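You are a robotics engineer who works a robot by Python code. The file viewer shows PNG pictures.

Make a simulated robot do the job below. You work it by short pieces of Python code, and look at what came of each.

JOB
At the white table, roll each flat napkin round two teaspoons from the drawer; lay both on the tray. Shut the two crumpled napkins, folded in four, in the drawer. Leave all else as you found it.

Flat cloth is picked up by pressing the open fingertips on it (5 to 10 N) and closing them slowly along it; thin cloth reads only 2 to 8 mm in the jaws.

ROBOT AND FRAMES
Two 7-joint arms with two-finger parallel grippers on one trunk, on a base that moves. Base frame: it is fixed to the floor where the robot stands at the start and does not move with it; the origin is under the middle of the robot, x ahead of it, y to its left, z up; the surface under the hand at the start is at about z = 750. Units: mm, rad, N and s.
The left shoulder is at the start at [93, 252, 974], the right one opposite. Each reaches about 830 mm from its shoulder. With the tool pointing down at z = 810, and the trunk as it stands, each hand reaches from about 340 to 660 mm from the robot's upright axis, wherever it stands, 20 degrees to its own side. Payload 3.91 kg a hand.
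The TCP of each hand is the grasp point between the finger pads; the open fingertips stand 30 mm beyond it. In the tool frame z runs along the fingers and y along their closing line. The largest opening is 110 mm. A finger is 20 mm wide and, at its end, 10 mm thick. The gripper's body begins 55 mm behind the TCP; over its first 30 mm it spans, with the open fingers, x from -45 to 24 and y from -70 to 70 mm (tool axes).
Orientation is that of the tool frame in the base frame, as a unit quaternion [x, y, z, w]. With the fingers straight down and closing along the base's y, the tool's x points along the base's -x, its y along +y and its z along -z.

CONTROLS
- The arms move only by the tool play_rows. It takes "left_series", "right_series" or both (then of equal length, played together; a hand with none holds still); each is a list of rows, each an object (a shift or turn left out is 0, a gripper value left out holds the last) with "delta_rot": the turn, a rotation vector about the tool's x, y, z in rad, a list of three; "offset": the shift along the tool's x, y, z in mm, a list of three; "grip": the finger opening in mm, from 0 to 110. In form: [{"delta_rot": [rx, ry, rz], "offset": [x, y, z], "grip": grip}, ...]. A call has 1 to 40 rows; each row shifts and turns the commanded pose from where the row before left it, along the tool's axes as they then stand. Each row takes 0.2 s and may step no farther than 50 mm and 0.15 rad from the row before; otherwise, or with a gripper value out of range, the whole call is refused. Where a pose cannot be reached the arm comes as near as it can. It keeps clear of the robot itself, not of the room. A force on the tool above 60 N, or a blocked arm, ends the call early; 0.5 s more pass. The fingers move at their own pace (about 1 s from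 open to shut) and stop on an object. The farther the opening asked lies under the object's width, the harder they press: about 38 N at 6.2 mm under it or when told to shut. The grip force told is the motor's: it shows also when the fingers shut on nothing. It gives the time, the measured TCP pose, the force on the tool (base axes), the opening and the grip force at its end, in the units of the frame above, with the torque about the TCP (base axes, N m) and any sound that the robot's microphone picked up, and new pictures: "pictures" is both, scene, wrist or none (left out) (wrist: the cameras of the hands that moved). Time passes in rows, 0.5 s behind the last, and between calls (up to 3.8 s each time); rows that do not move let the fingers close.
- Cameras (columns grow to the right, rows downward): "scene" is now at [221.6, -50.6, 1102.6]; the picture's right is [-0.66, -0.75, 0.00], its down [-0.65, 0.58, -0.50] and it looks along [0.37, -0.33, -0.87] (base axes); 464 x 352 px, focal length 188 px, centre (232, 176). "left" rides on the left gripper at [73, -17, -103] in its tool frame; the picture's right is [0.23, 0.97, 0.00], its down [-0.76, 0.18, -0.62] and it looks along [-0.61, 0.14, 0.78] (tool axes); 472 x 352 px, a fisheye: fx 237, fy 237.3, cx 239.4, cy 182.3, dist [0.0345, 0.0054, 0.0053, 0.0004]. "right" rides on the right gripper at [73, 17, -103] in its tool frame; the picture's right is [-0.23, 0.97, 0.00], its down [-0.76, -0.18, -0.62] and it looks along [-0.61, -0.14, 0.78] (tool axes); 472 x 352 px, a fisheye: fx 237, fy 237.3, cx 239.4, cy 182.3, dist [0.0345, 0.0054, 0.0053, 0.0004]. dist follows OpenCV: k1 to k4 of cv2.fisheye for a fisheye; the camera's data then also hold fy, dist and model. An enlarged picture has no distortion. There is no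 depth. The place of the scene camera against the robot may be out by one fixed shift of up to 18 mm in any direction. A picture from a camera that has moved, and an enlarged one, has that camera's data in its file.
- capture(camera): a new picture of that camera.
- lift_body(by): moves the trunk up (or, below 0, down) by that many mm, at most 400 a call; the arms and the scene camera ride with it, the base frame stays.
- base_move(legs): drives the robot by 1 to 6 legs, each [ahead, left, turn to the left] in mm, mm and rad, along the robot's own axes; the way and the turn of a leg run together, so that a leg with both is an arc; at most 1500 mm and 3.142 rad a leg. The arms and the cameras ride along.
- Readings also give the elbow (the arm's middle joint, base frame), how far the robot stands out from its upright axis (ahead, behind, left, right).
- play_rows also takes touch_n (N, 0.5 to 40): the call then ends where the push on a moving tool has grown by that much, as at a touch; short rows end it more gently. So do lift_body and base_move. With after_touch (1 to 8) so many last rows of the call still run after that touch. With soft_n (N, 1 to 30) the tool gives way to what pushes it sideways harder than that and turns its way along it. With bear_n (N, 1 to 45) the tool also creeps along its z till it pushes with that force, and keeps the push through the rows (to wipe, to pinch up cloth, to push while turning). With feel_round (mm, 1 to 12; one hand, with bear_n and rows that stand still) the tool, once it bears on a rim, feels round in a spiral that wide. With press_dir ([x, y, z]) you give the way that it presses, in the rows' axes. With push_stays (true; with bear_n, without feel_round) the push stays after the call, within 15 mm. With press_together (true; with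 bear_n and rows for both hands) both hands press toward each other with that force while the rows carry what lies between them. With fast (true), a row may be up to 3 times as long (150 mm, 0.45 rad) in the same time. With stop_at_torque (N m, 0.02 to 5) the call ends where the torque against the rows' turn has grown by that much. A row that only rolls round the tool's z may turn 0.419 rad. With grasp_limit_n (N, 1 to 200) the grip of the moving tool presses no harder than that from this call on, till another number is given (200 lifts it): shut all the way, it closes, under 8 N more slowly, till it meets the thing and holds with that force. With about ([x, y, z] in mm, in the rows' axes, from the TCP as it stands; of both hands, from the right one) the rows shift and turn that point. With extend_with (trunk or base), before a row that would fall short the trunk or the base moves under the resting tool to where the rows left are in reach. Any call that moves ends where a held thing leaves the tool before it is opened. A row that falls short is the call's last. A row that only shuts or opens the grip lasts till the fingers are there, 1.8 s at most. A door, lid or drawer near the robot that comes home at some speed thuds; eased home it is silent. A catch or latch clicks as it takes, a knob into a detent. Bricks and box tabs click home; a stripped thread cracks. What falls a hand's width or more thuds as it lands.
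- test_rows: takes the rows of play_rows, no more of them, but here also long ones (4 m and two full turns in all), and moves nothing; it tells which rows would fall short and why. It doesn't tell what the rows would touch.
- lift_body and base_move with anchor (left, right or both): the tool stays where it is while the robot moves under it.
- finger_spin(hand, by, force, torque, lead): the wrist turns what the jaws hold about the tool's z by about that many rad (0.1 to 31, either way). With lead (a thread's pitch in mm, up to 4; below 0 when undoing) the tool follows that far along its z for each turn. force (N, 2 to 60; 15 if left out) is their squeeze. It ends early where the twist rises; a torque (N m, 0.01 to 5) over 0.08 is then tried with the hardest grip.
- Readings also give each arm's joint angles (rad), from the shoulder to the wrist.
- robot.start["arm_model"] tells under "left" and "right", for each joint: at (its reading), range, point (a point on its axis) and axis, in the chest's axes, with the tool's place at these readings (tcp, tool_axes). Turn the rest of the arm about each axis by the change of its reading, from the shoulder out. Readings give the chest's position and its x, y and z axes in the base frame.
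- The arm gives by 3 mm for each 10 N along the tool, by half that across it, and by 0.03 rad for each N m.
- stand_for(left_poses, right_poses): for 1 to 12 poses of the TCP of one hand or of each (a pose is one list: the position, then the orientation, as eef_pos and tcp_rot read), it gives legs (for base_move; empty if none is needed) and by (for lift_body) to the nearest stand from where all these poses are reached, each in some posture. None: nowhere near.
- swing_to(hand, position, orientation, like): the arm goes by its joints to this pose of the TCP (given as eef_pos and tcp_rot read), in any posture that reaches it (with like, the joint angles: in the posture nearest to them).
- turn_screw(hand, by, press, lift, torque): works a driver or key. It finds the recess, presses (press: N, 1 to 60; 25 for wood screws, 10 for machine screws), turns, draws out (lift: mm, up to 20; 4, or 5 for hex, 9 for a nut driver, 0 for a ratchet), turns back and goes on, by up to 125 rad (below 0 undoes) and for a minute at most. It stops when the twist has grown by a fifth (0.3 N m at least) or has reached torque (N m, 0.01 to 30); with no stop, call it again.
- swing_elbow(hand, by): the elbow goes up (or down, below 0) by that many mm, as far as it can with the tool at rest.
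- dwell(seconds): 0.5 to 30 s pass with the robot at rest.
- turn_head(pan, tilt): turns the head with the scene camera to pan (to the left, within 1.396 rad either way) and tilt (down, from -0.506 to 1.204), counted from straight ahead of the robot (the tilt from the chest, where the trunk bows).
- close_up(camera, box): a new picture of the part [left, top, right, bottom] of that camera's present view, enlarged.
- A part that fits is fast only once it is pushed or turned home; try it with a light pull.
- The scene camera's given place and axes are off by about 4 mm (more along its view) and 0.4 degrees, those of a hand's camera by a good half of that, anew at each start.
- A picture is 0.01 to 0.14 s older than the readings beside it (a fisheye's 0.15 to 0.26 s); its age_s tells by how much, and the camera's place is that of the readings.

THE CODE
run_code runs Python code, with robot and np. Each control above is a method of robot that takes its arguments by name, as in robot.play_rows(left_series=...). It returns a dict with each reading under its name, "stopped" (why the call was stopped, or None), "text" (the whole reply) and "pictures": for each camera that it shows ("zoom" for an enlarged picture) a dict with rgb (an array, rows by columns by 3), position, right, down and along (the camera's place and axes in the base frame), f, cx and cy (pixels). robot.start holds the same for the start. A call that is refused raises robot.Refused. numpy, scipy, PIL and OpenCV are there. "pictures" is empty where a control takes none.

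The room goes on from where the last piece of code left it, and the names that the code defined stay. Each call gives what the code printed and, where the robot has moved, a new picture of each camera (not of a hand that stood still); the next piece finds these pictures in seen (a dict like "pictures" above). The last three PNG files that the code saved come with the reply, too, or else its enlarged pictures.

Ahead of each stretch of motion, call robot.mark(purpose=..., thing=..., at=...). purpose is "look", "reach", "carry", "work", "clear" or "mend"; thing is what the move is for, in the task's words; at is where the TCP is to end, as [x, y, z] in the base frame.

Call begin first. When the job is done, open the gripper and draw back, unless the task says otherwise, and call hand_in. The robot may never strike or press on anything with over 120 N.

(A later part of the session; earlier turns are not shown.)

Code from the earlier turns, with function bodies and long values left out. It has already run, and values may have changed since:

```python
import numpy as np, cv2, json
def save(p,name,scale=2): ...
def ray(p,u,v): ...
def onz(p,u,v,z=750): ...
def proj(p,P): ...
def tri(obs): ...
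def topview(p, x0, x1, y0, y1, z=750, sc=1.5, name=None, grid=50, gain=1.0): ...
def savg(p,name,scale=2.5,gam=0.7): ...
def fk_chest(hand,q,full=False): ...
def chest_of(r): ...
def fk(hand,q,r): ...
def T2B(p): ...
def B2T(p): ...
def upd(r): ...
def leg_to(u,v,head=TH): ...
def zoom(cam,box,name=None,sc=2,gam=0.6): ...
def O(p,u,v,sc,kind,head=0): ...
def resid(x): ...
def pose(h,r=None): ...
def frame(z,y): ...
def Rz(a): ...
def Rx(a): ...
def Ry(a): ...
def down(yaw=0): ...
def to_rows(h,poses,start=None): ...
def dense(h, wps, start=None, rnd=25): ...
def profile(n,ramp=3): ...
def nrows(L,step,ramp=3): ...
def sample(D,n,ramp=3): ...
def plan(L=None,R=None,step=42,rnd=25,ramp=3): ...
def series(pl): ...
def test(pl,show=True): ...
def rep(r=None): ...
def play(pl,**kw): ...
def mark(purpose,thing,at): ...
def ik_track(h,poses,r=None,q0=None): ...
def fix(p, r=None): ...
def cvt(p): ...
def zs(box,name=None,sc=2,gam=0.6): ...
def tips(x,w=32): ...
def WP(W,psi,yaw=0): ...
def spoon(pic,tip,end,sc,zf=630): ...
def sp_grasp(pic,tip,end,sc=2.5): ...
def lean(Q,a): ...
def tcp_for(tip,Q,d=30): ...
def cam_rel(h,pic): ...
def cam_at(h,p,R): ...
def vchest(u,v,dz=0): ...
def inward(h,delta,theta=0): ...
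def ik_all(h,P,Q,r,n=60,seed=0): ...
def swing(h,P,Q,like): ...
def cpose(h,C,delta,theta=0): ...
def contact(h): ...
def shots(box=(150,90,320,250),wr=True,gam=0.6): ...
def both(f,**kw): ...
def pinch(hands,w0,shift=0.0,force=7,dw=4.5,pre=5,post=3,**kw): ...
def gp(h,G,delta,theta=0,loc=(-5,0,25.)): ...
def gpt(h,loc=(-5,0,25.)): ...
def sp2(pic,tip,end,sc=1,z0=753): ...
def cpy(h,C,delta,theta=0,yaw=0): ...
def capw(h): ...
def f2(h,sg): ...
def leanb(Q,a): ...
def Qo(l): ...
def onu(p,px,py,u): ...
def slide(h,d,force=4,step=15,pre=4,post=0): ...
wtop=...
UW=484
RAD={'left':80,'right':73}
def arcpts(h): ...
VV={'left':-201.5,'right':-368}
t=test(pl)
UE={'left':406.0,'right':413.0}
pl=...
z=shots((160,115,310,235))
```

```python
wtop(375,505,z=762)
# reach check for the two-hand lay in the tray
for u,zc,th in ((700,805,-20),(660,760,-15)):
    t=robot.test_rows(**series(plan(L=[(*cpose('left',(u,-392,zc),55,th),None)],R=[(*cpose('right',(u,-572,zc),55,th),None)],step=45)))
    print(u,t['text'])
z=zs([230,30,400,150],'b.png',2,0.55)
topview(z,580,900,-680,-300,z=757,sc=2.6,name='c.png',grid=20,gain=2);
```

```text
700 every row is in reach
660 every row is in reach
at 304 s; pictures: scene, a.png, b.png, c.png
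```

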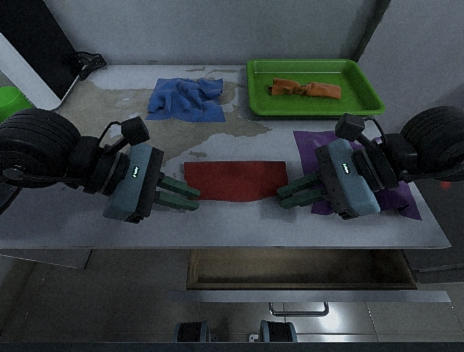

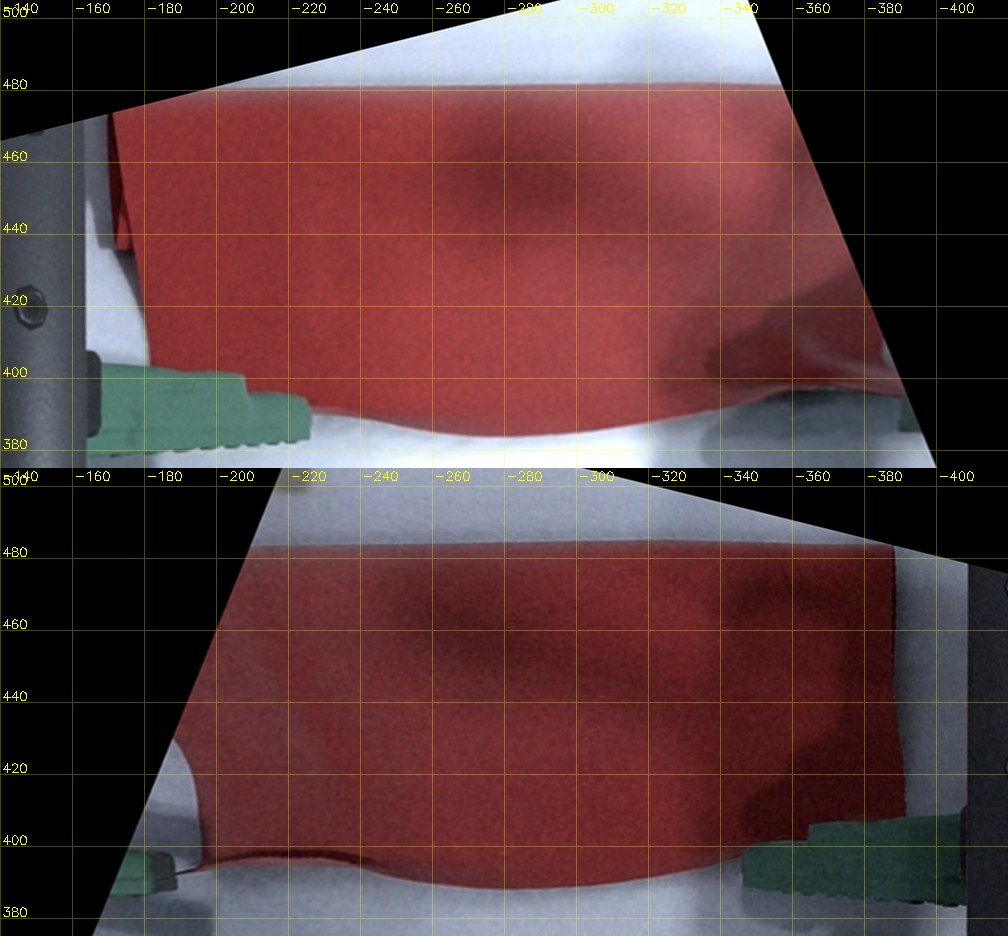

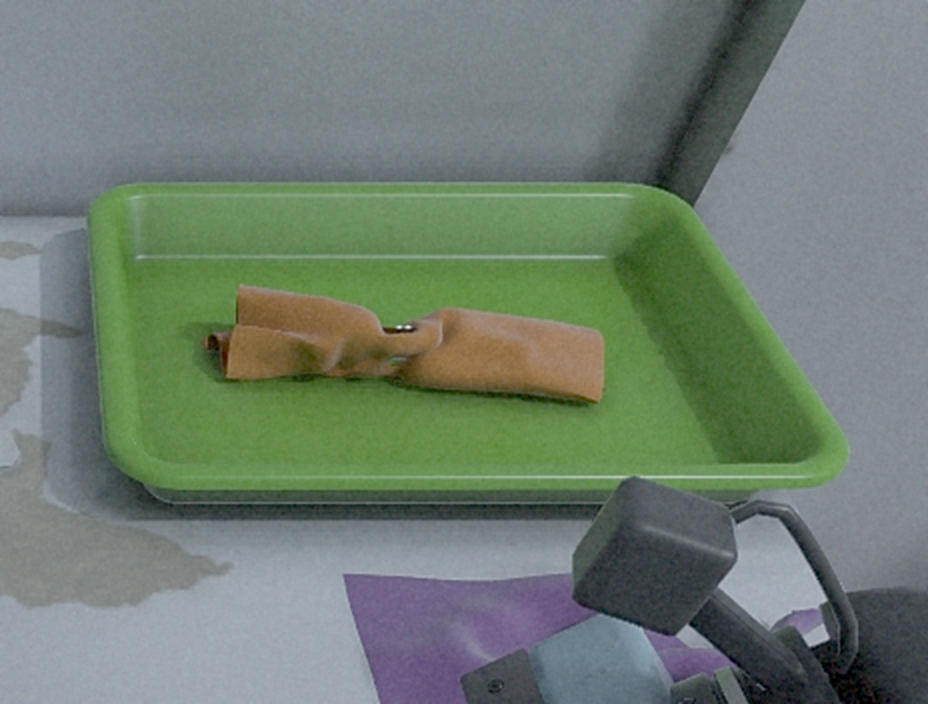

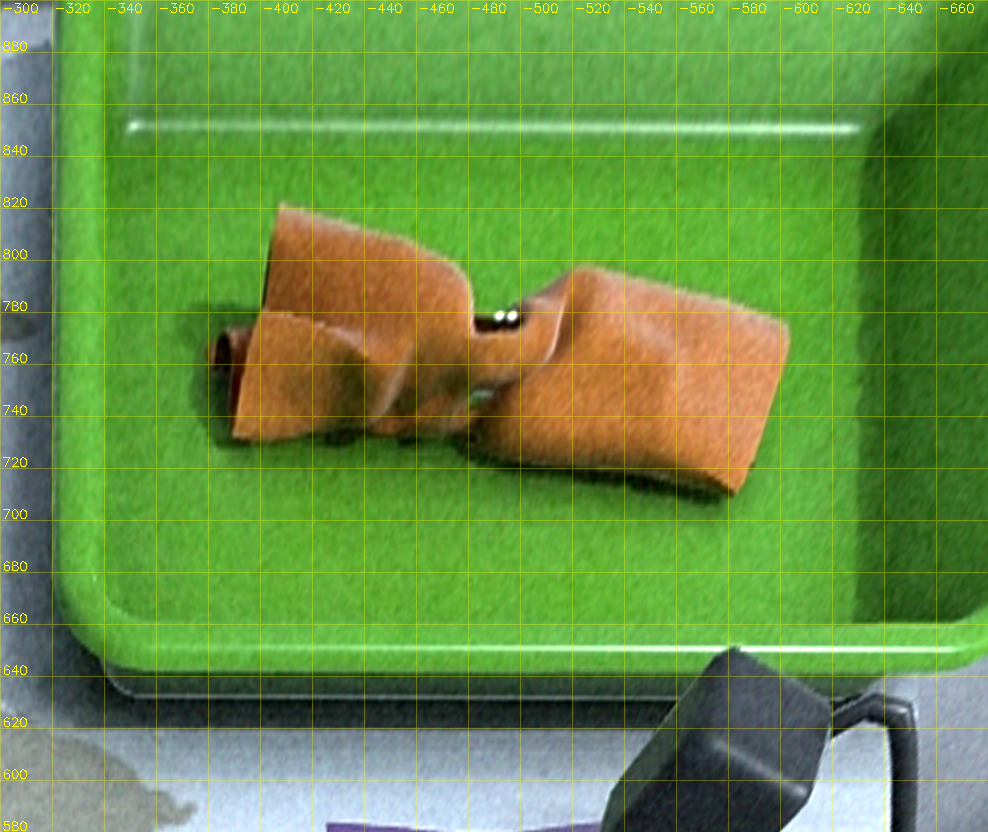

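```python
UG={'left':458.5,'right':462.5}; VV={'left':-193.0,'right':-371.0}
mark('reach','red napkin roll',cpose('right',(UG['right'],VV['right'],757),54)[0])
pl=both(lambda h,sg:[(*cpose(h,(390,VV[h],796),47),62),(*cpose(h,(UG[h]-4,VV[h],798),53),62),(*cpose(h,(UG[h],VV[h],780),54),62),(*cpose(h,(UG[h],VV[h],757),54),62)],step=17,rnd=14)
assert 'every row' in test(pl)['text']
play(pl); rep(); print(contact('left'),contact('right'))
z=shots((160,115,310,235))
```

```text
every row is in reach
t 306.1 stopped None
left [ 459.1 -184.2  786.5] z [-0.01 -0.59 -0.81] y [-1.    0.01  0.01] F [-0.2  0.8  0.2] open 62.4 gf 0.1 q [ 1.91  0.82 -1.31  2.01 -1.47  1.12 -0.46] elb [312. 197. 908.]
right [ 462.8 -381.5  786.3] z [-0.01  0.59 -0.81] y [ 1.  0. -0.] F [-0.1  0.1  0. ] open 61.8 gf 0.0 q [ 2.26  0.85 -1.74  2.   -1.27  0.87 -0.56] elb [ 313. -760.  982.]
>> left joints allow a turn about the tool's z of: [2.443, -3.491]
>> right joints allow a turn about the tool's z of: [4.189, -2.443]
[ 458.80977862 -193.83764528  756.39839732] [ 462.67364111 -371.7617463   756.19924801]
at 306 s; pictures: scene, right, left, a.png, b.png
```

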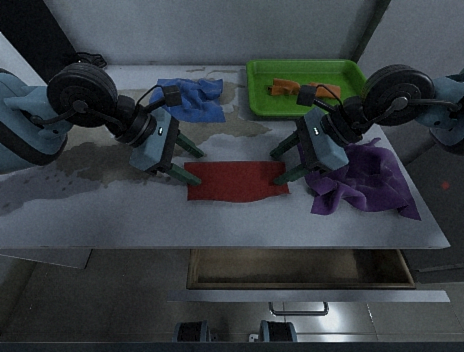

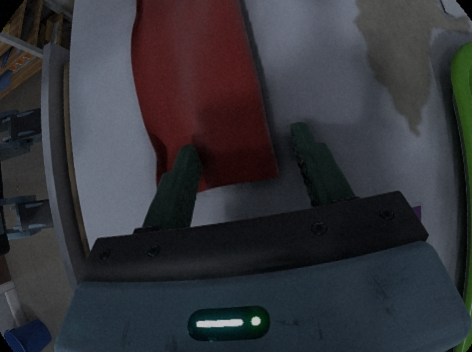

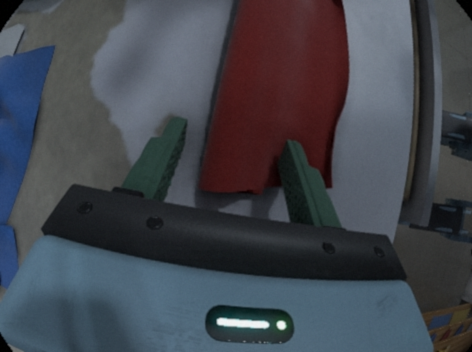

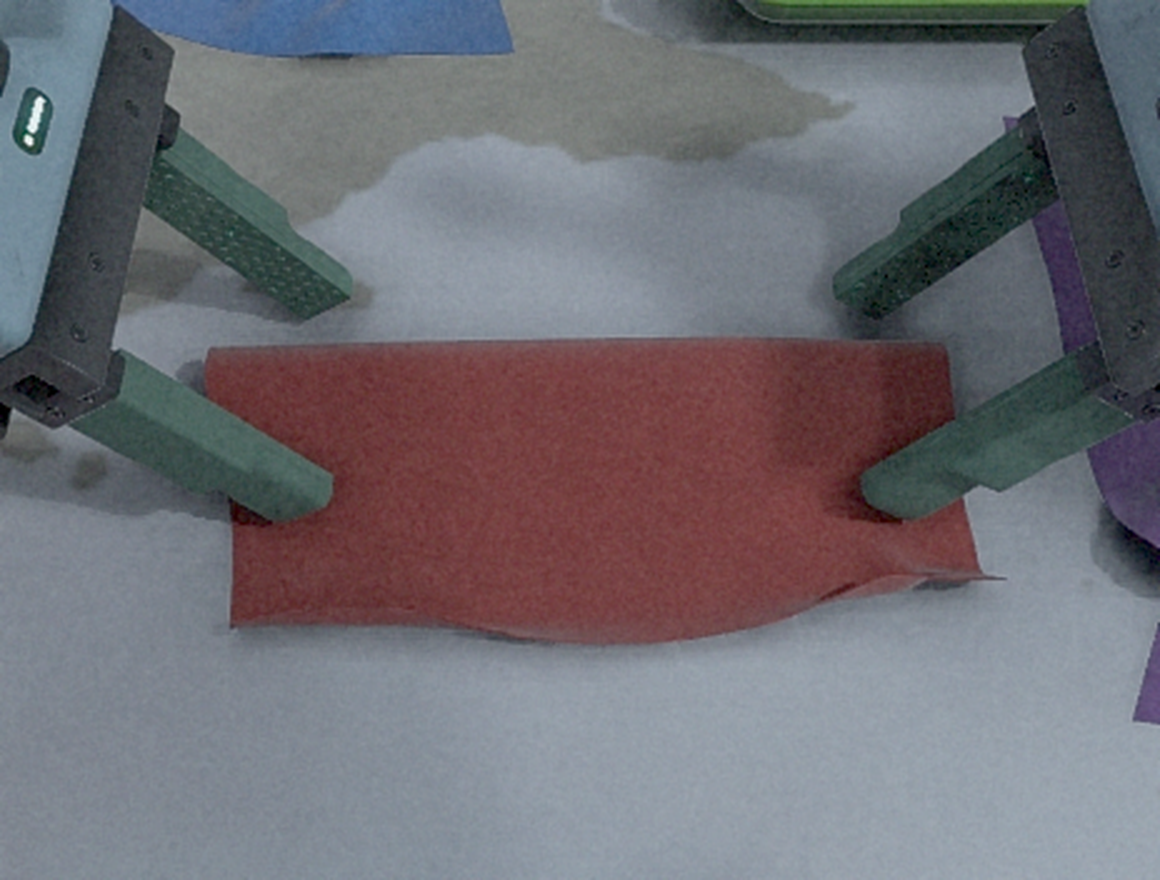

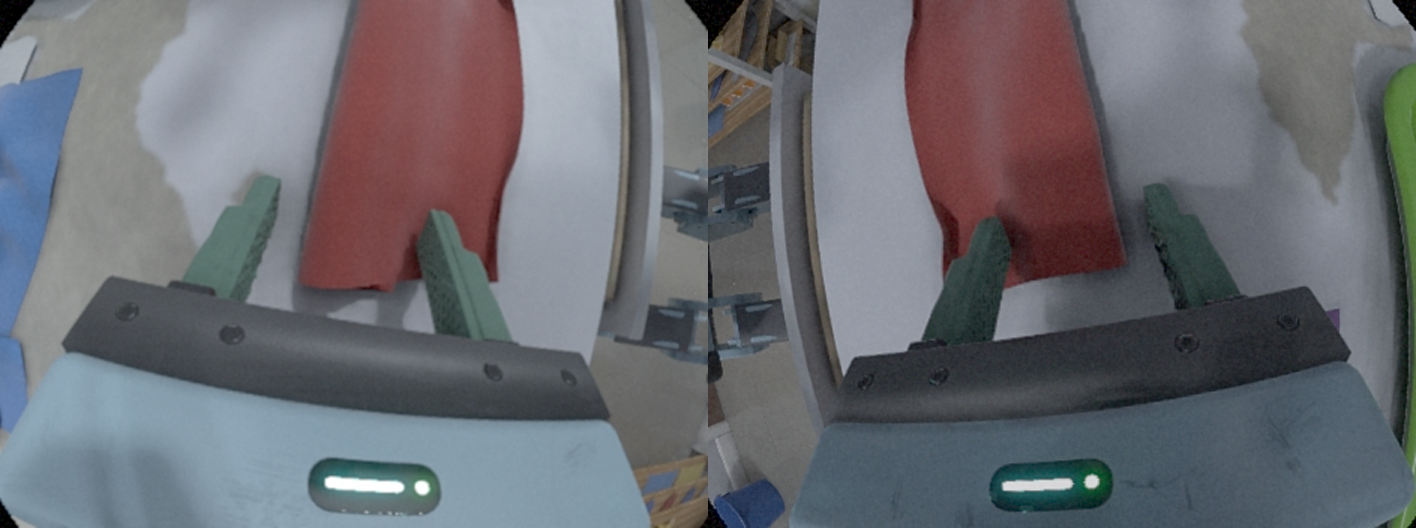

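```python
rows=[{'grip':float(g),'offset':[0,0.05*(-1)**i,0]} for i,g in enumerate((55,48,41,34,27,20,13,6,0,0,0))]
upd(robot.play_rows(left_series=rows,right_series=rows,grasp_limit_n=14)); rep()
z=shots((160,115,310,235))
```

```text
t 320.6 stopped None
left [ 459.  -184.2  787.9] z [-0.01 -0.59 -0.81] y [-1.    0.01  0.01] F [ 0.2 -0.1  2.4] open 2.8 gf 16.1 q [ 1.91  0.82 -1.31  2.02 -1.47  1.12 -0.46] elb [312. 197. 908.]
right [ 462.4 -380.9  786.7] z [-0.01  0.59 -0.8 ] y [ 1.  0. -0.] F [-0.1  0.6  1.8] open 3.8 gf 16.8 q [ 2.26  0.85 -1.74  2.   -1.27  0.87 -0.56] elb [ 313. -760.  981.]
>> left joints allow a turn about the tool's z of: [2.443, -3.491]
>> right joints allow a turn about the tool's z of: [4.189, -2.443]
at 321 s; pictures: scene, right, left, a.png, b.png
```

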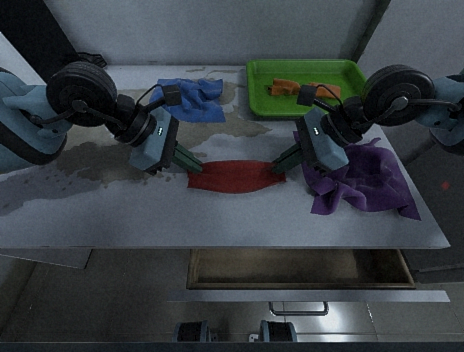

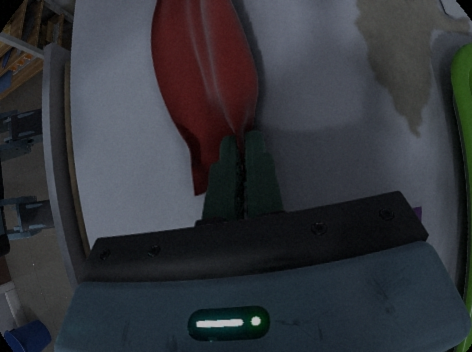

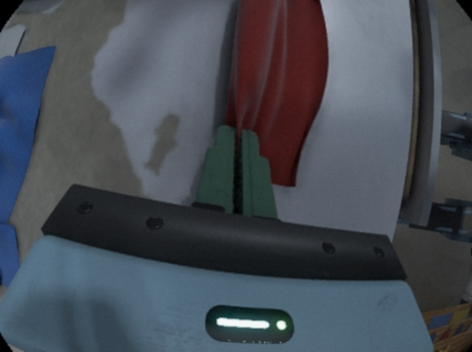

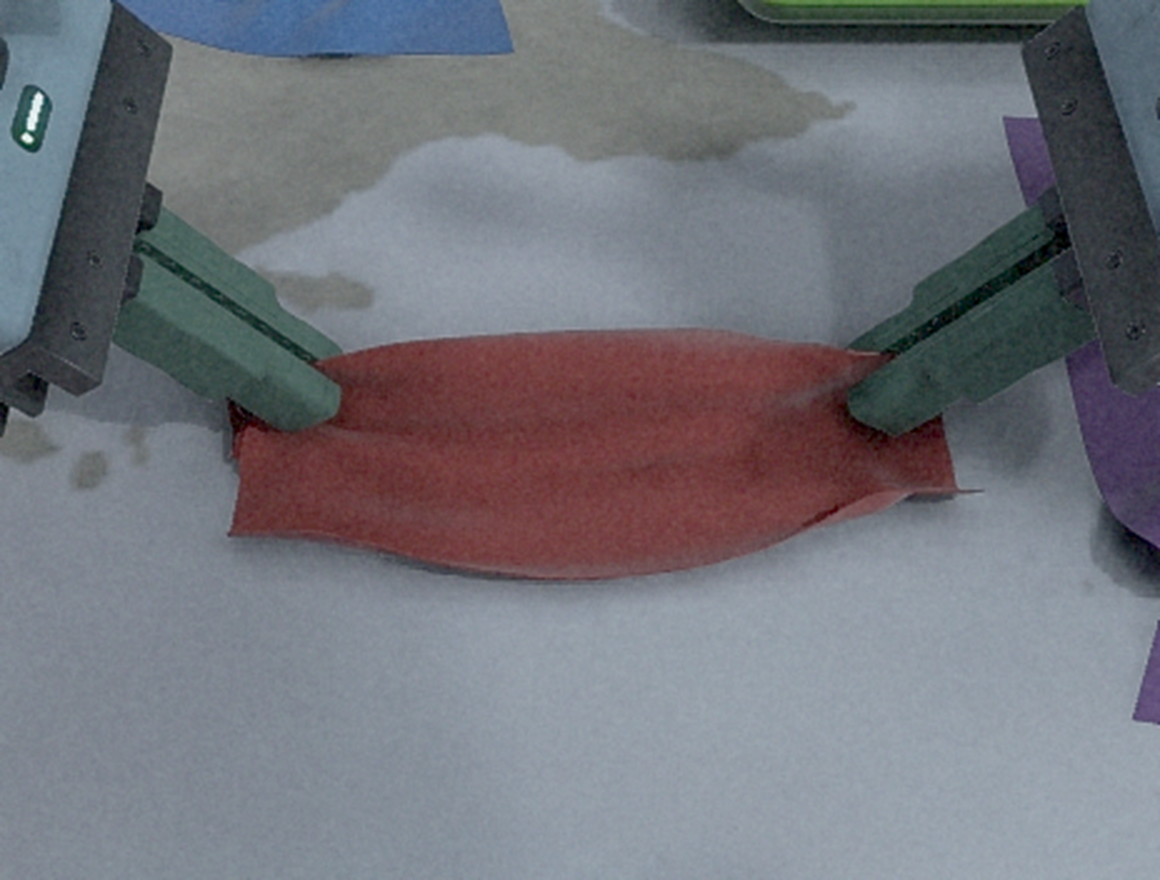

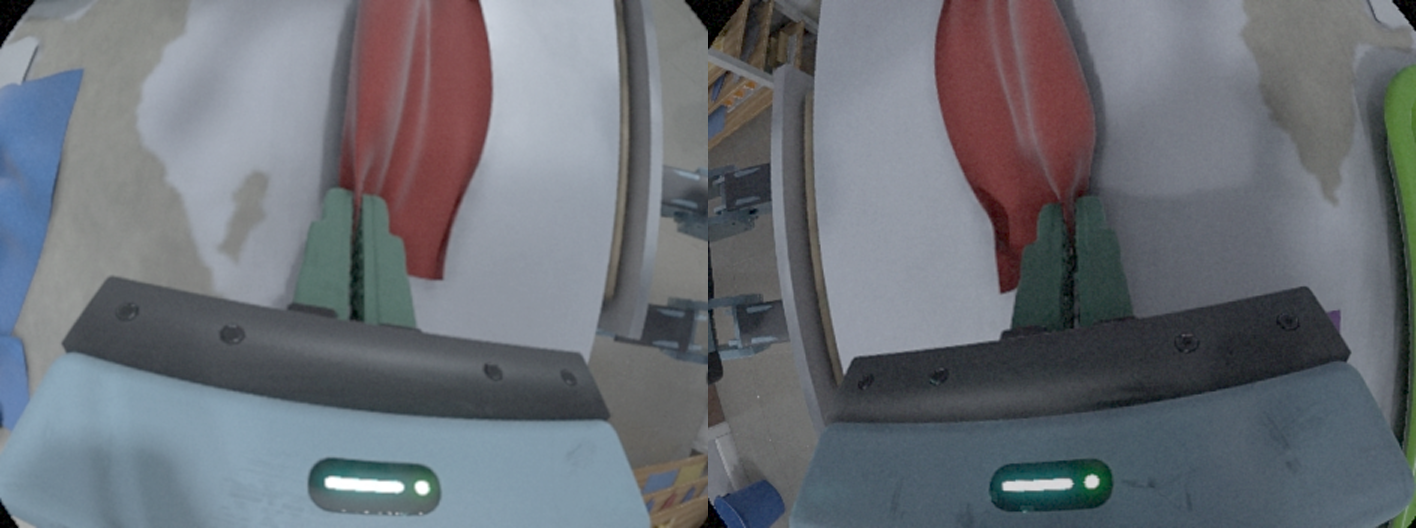

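```python
mark('carry','red napkin roll',cpose('right',(662,-571,762),54,-10)[0])
C0={h:contact(h) for h in ('left','right')}
pl=both(lambda h,sg:[(*cpose(h,C0[h]+np.array([0,0,32]),54),None)],step=8)
play(pl); rep()
z=shots((160,105,310,225))
```

```text
t 322.4 stopped None
left [ 457.9 -184.2  819.9] z [ 0.   -0.59 -0.81] y [-1. -0. -0.] F [-0.1  0.4 -0.2] open 2.8 gf 15.5 q [ 1.99  0.82 -1.29  2.03 -1.43  1.16 -0.41] elb [316. 197. 926.]
right [ 462.4 -380.7  818.6] z [ 0.    0.59 -0.81] y [ 1.   -0.01  0.  ] F [-0.2  0.5 -0.7] open 3.6 gf 16.6 q [ 2.32  0.85 -1.7   2.02 -1.24  0.93 -0.52] elb [ 311. -761.  995.]
>> left joints allow a turn about the tool's z of: [2.618, -3.491]
>> right joints allow a turn about the tool's z of: [4.189, -2.443]
at 322 s; pictures: scene, right, left, a.png, b.png
```

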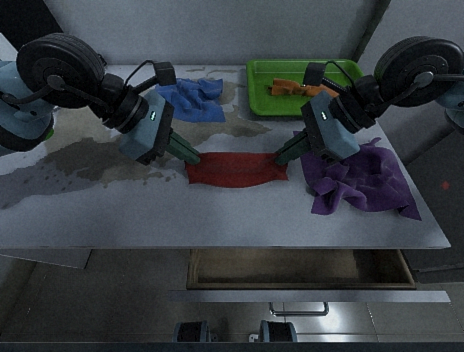

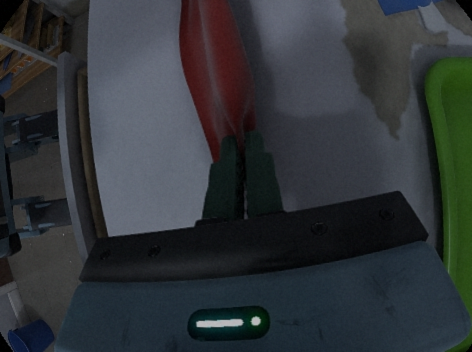

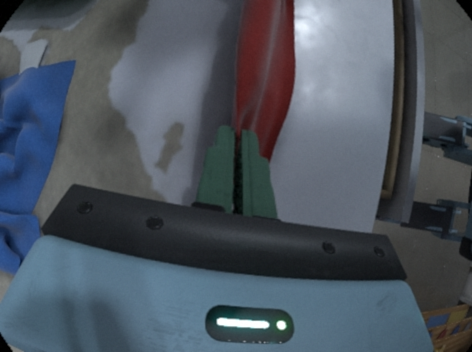

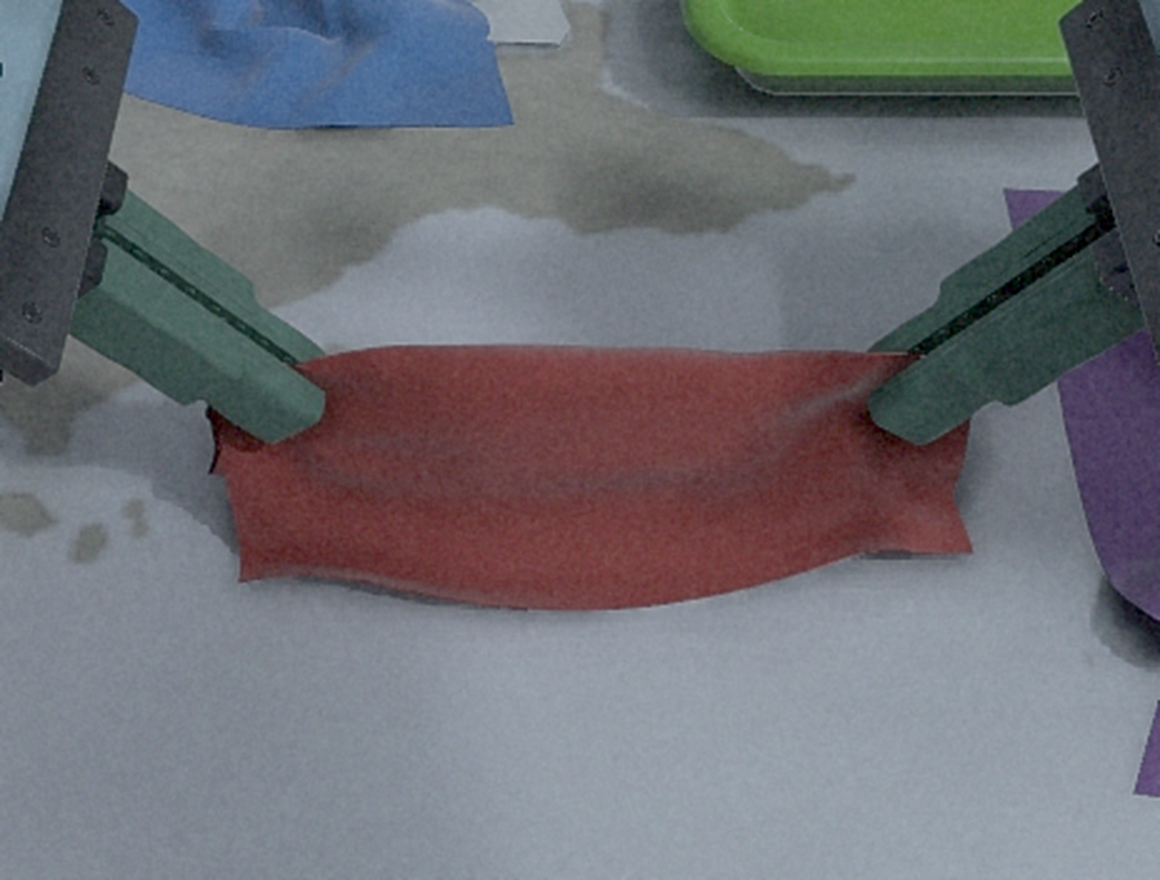

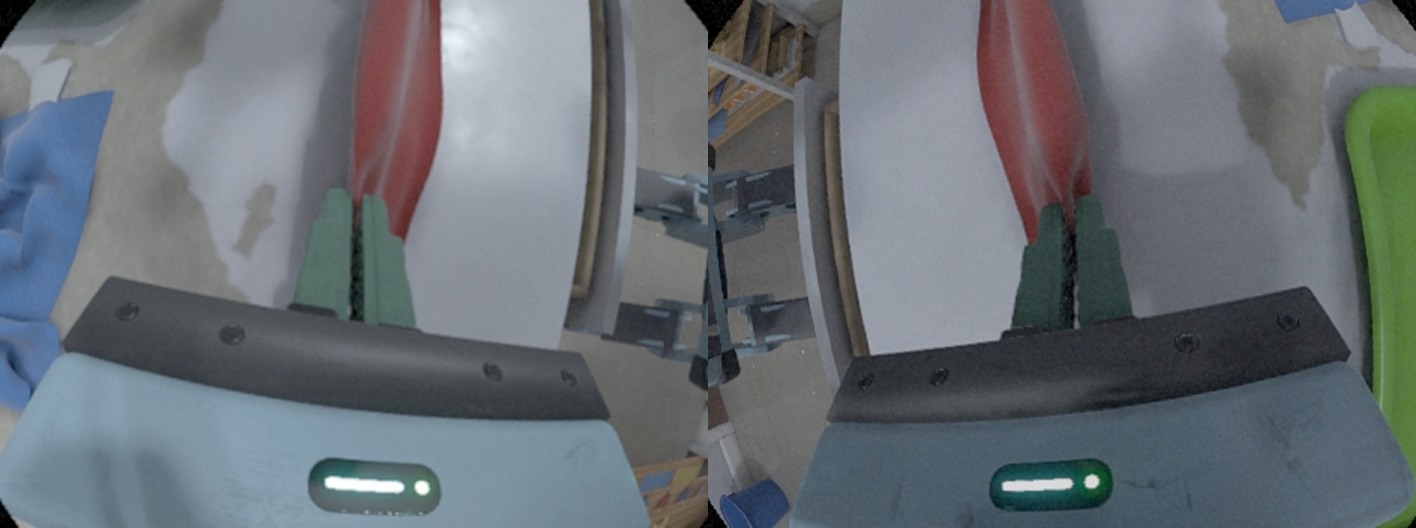

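```python
HV=(C0['left'][1]-C0['right'][1])/2
def P2(u,v,zc,th,de=54,g=None): return lambda h,sg:(*cpose(h,(u-sg*1.5,v+sg*HV,zc),de,th),g)
W=[P2(475,-292,830,-4),P2(560,-380,852,-15),P2(680,-476,852,-27),P2(700,-482,818,-30)]
pl=both(lambda h,sg:[w(h,sg) for w in W],step=28,rnd=30,ramp=4)
t=test(pl); print(len(pl['left']))
if 'every row' in t['text']:
    play(pl); rep(); print(contact('left'),contact('right'))
    z=shots((230,35,400,155))
```

```text
every row is in reach
17
t 326.3 stopped None
left [ 683.7 -383.7  844.3] z [ 0.4  -0.59 -0.7 ] y [-0.87  0.   -0.5 ] F [-0.2 -0.4  0.1] open 2.8 gf 15.8 q [ 2.11  0.04 -1.36  1.01 -1.75  0.9  -0.81] elb [404. -41. 948.]
right [ 686.7 -579.4  845.1] z [ 0.41  0.59 -0.7 ] y [0.86 0.   0.5 ] F [-0.2 -0.  -0.4] open 3.6 gf 15.6 q [ 2.18  0.86 -1.51  1.2  -1.08  0.98 -1.57] elb [ 309. -763.  971.]
>> left joints allow a turn about the tool's z of: [2.094, -3.84]
>> right joints allow a turn about the tool's z of: [5.061, -1.396]
[ 698.78531971 -393.26209702  818.1737848 ] [ 701.80412562 -569.97378995  818.99643767]
at 326 s; pictures: scene, right, left, a.png, b.png
```

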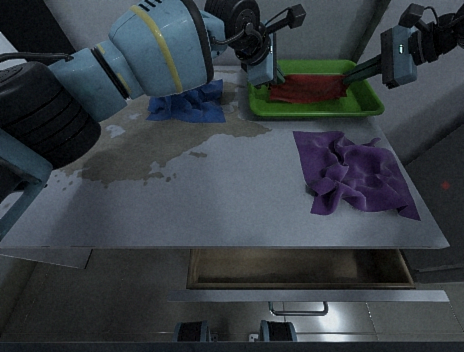

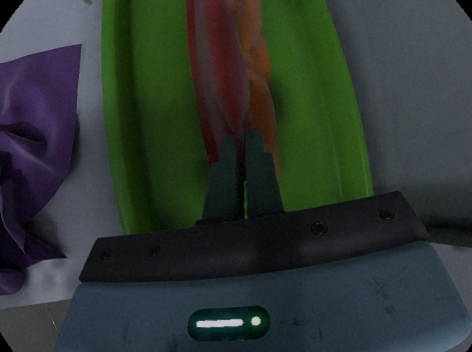

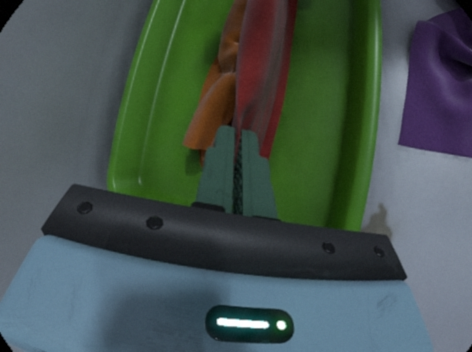

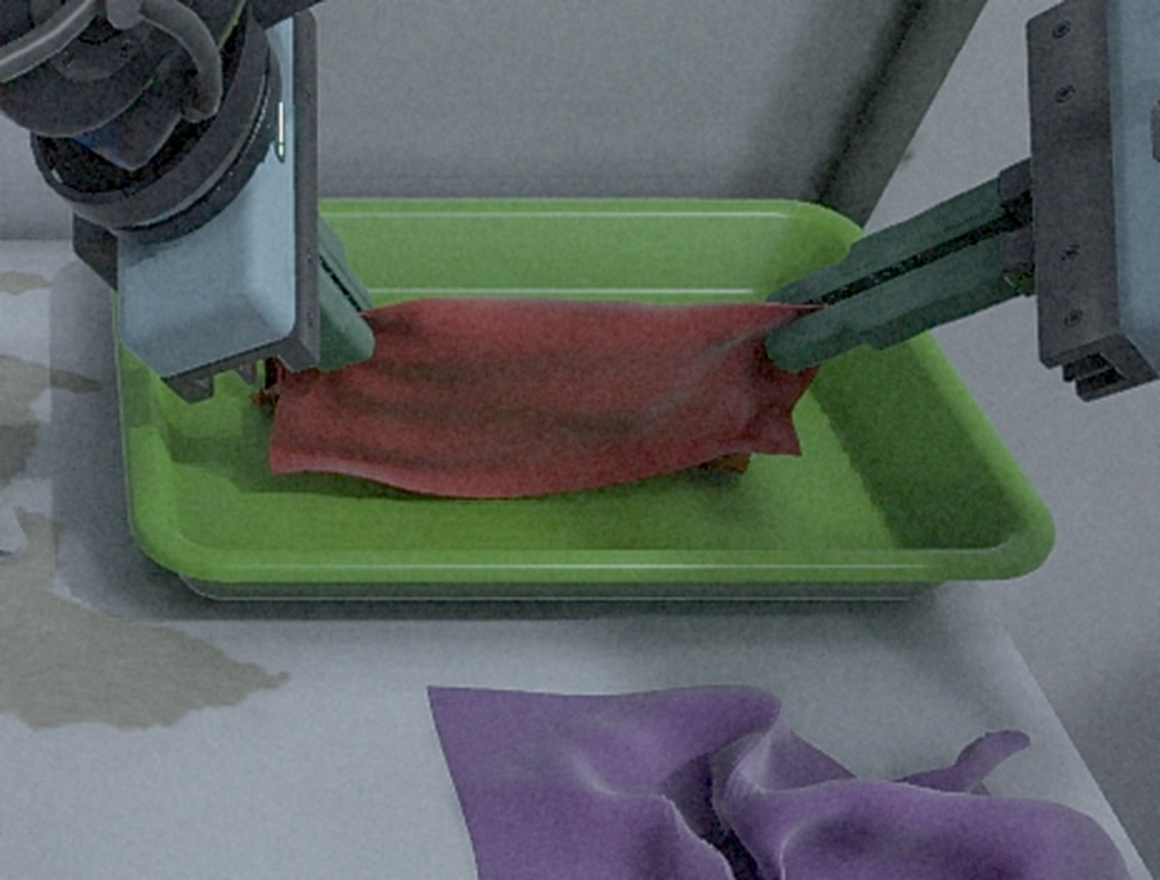

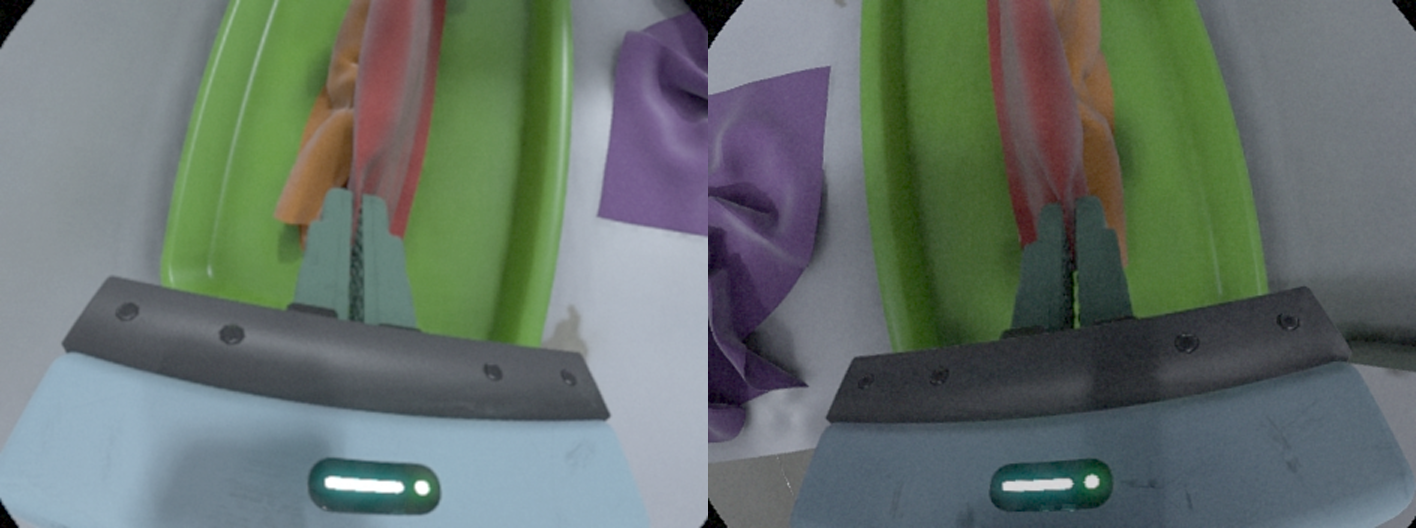

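```python
wl=capw('left'); wr=capw('right')
def best(obs0,pic,line):
    out=[]
    for f in np.linspace(0,1,60):
        px=np.array(line[0])*(1-f)+np.array(line[1])*f
        X,res=tri([obs0,(pic,px[0],px[1])]); out.append((res[0],X))
    return min(out,key=lambda a:a[0])
for nm,(a,b) in dict(L=(275,472),mid=(500,497),m2=(640,480),R=(798,453)).items():
    print(nm,best((z,a/2.5,b/2.5),wl,((404/1.5,235/1.5),(445/1.5,0))),best((z,a/2.5,b/2.5),wr,(((1023-708)/1.5,243/1.5),((988-708)/1.5,0))))
```

```text
L (np.float64(10.752366668832913), array([ 693.14397348, -391.54292794,  768.18106314])) (np.float64(2.8484209004333767), array([ 700.51123612, -384.04589705,  761.06377643]))
mid (np.float64(0.46918658491815146), array([ 693.83352418, -476.10030041,  756.57454036])) (np.float64(0.030760768402583287), array([ 700.37991949, -479.48363923,  751.87143463]))
m2 (np.float64(0.040390843912409685), array([ 689.28996317, -529.18102393,  767.92163265])) (np.float64(0.1455543709922861), array([ 696.14082643, -533.1522628 ,  762.86857166]))
R (np.float64(11.040048778100779), array([ 688.34443407, -578.48936884,  773.33697886])) (np.float64(7.572732232644167), array([ 681.54339492, -573.19092601,  790.67266961]))
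at 326 s; pictures: none, as the robot has not moved
```

```python
W=[P2(684,-482,808,-30),P2(667,-482,792,-27),P2(657,-482,773,-20)]
pl=both(lambda h,sg:[w(h,sg) for w in W],step=9,rnd=12,ramp=3)
t=test(pl); print(len(pl['left']))
if 'every row' in t['text']:
    play(pl); rep(); print(contact('left'),contact('right'))
    z=shots((240,50,390,140))
```

```text
every row is in reach
12
t 329.1 stopped None
left [ 645.1 -384.6  801.5] z [ 0.28 -0.59 -0.76] y [-0.94 -0.   -0.35] F [-0.  -0.3  0.2] open 2.8 gf 15.8 q [ 2.05  0.08 -1.37  1.1  -1.7   0.96 -0.72] elb [403. -30. 926.]
right [ 648.  -580.6  801.4] z [ 0.28  0.59 -0.76] y [ 0.94 -0.    0.34] F [-0.2  0.3 -0.4] open 3.6 gf 15.8 q [ 2.14  0.91 -1.54  1.28 -1.06  1.04 -1.48] elb [ 297. -774.  959.]
>> left joints allow a turn about the tool's z of: [2.269, -4.014]
>> right joints allow a turn about the tool's z of: [4.887, -1.571]
[ 655.5521427 -394.1535176  773.227356 ] [ 658.25492988 -571.0030403   773.08268389]
at 329 s; pictures: scene, right, left, a.png, b.png
```

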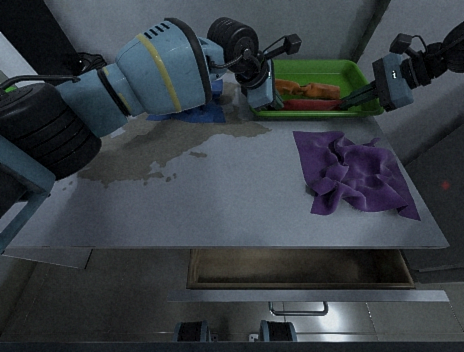

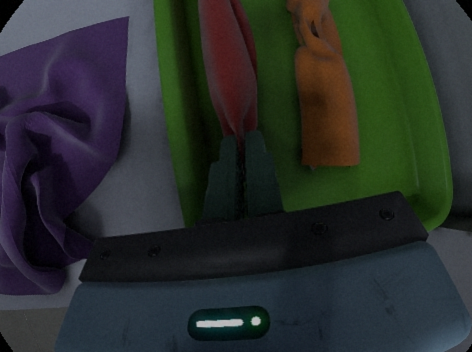

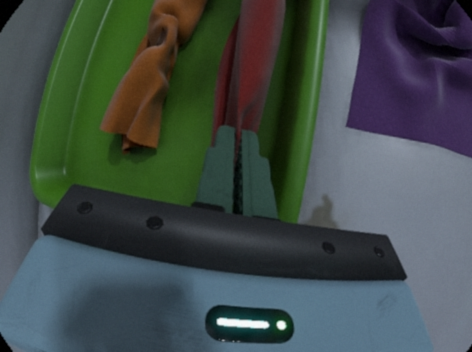

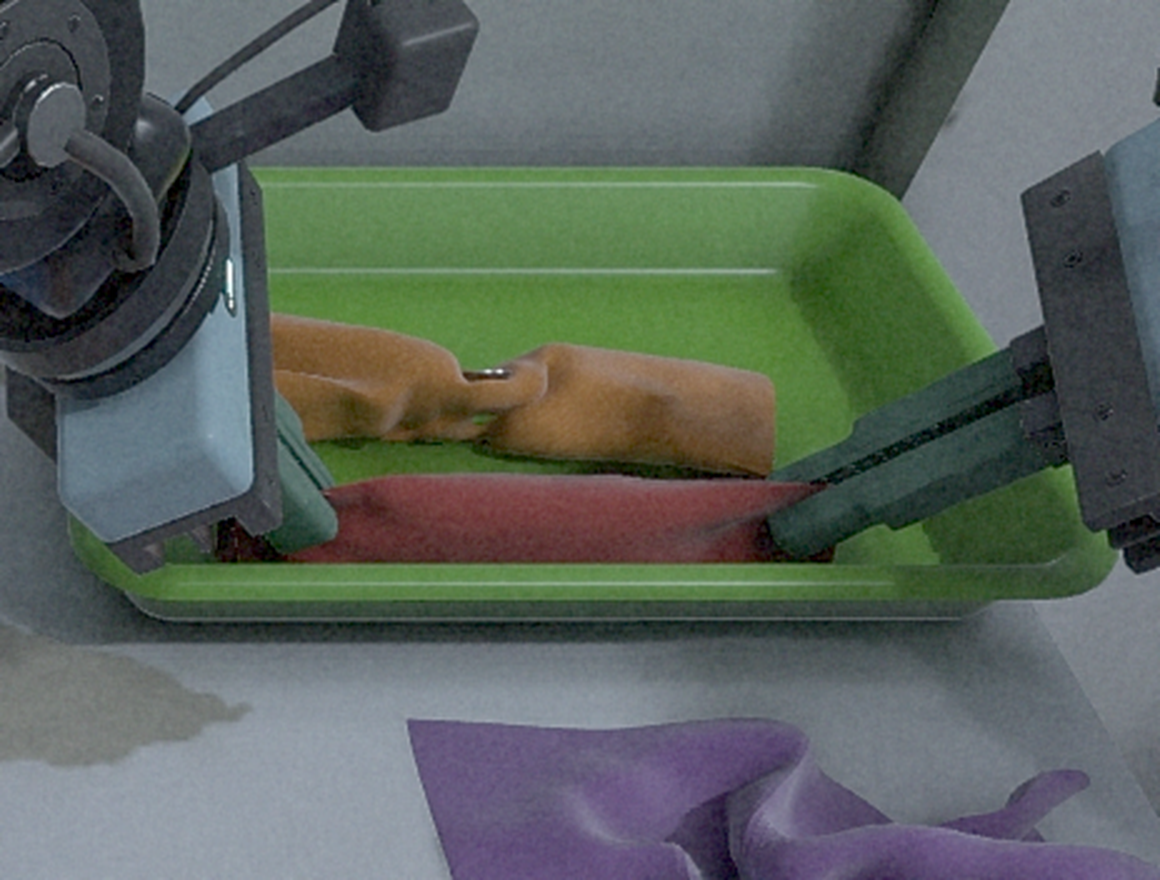

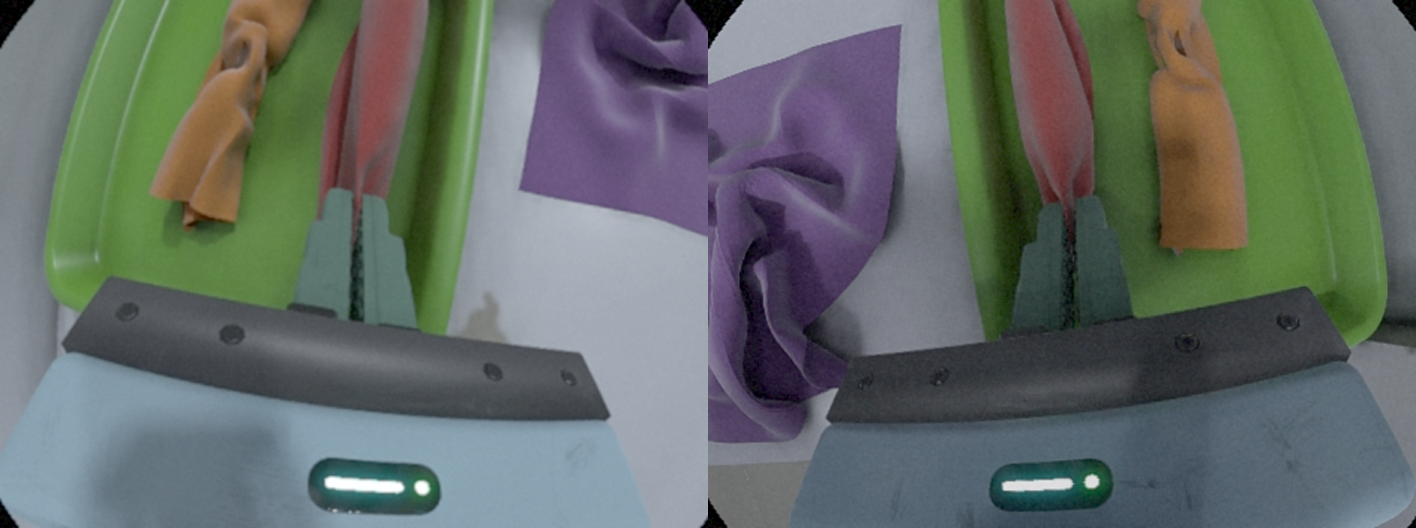

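```python
pl=both(lambda h,sg:[P2(659,-482,764,-9)(h,sg)],step=14,ramp=2)
assert 'every row' in test(pl)['text']
play(pl); rep()
mark('clear','red napkin roll',cpose('right',(630,-580,840),54,-8)[0])
upd(robot.play_rows(left_series=[{'grip':28.0}],right_series=[{'grip':28.0}]))
pl=both(lambda h,sg:[(*cpose(h,(659,-482+sg*(HV+10),790),54,-9),28),(*cpose(h,(630,-482+sg*(HV+18),845),54,-9),28)],step=18,rnd=14)
assert 'every row' in test(pl)['text']
play(pl); rep()
z=shots((240,50,390,140))
```

```text
every row is in reach
t 330.9 stopped None
left [ 652.5 -383.1  794. ] z [ 0.12 -0.59 -0.8 ] y [-0.99  0.   -0.15] F [-0.1 -0.3  0.7] open 2.8 gf 15.4 q [ 2.05 -0.03 -1.3   0.83 -1.52  1.11 -0.87] elb [400. -65. 928.]
right [ 655.5 -580.   794.5] z [ 0.12  0.59 -0.8 ] y [0.99 0.   0.15] F [-0.5  0.6  1.9] open 3.6 gf 15.9 q [ 2.15  0.78 -1.55  1.04 -1.    1.26 -1.47] elb [ 328. -742.  960.]
>> left joints allow a turn about the tool's z of: [2.094, -3.84]
>> right joints allow a turn about the tool's z of: [4.712, -1.571]
every row is in reach
t 333.8 stopped None
left [ 625.2 -365.5  873.8] z [ 0.13 -0.59 -0.8 ] y [-0.99 -0.   -0.16] F [-0.1  0.6  0.3] open 27.6 gf 0.0 q [ 2.15  0.1  -1.27  1.09 -1.52  1.2  -0.67] elb [406. -22. 962.]
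right [ 625.6 -598.7  874.8] z [ 0.13  0.59 -0.8 ] y [0.99 0.   0.16] F [-0.2 -0.1 -0.1] open 27.6 gf 0.0 q [ 2.31  0.9  -1.56  1.2  -0.98  1.36 -1.36] elb [ 301. -771.  996.]
>> left joints allow a turn about the tool's z of: [2.269, -3.665]
>> right joints allow a turn about the tool's z of: [4.712, -1.571]
at 334 s; pictures: scene, right, left, a.png, b.png
```

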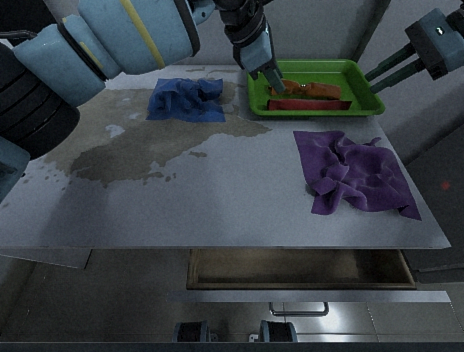

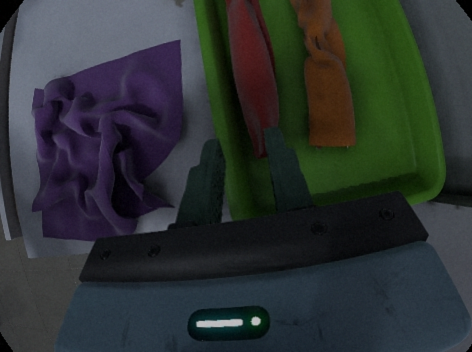

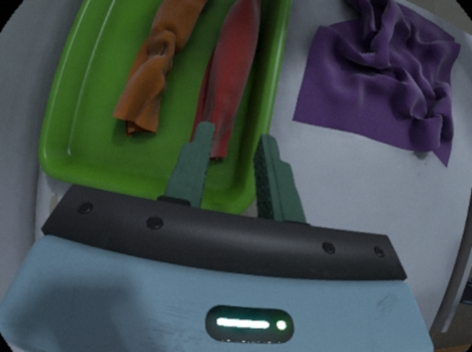

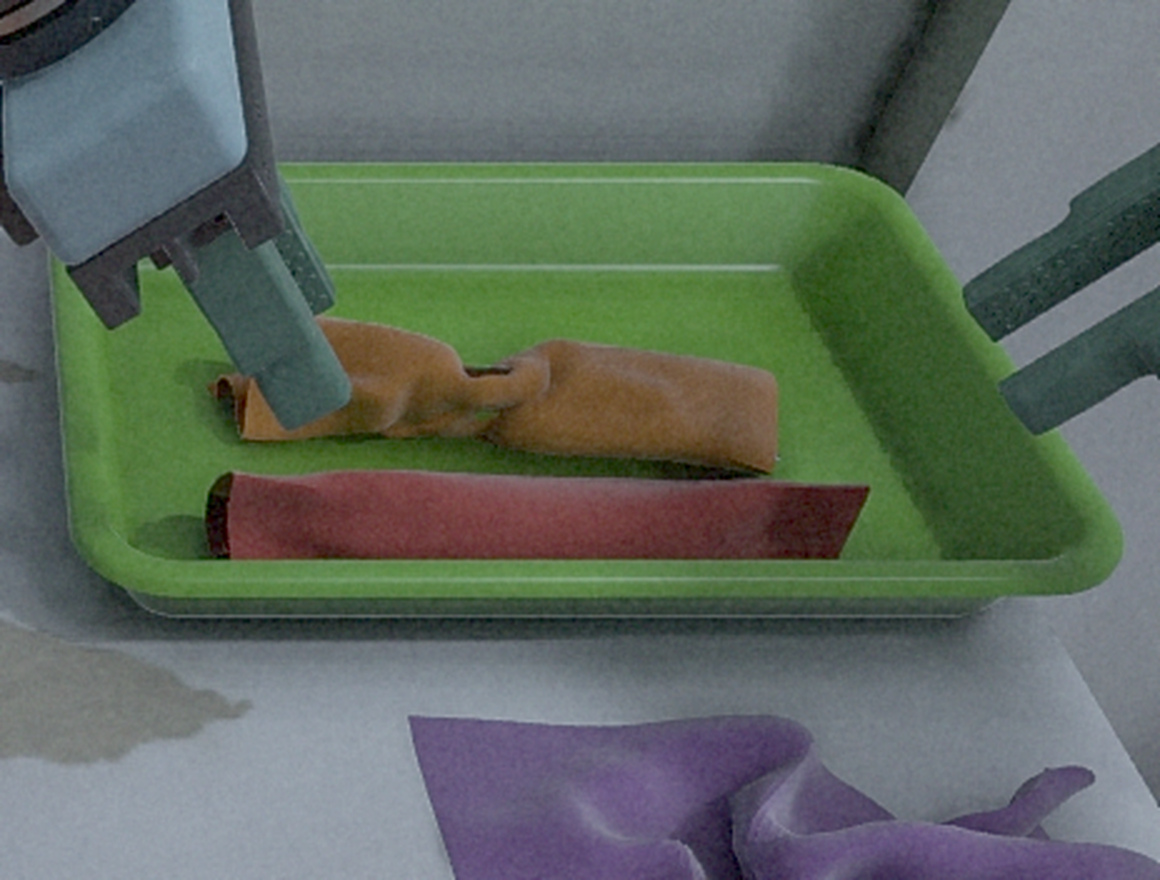

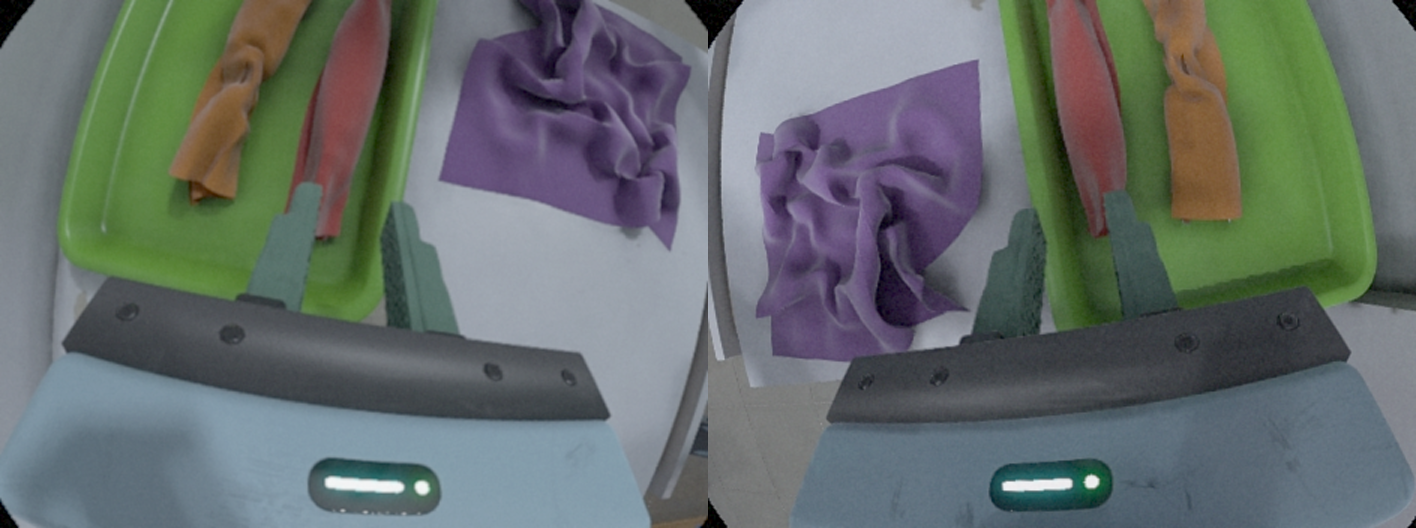

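```python
zr=cvt(zoom('right',[215,0,385,170],'a.png',2,0.45)); zl=cvt(zoom('left',[100,0,280,180],'b.png',2,0.5))
pr=cvt(zoom('right',[10,30,220,255],'c.png',2.2,0.45))
```

```text
at 334 s; pictures: a.png, b.png, c.png
```

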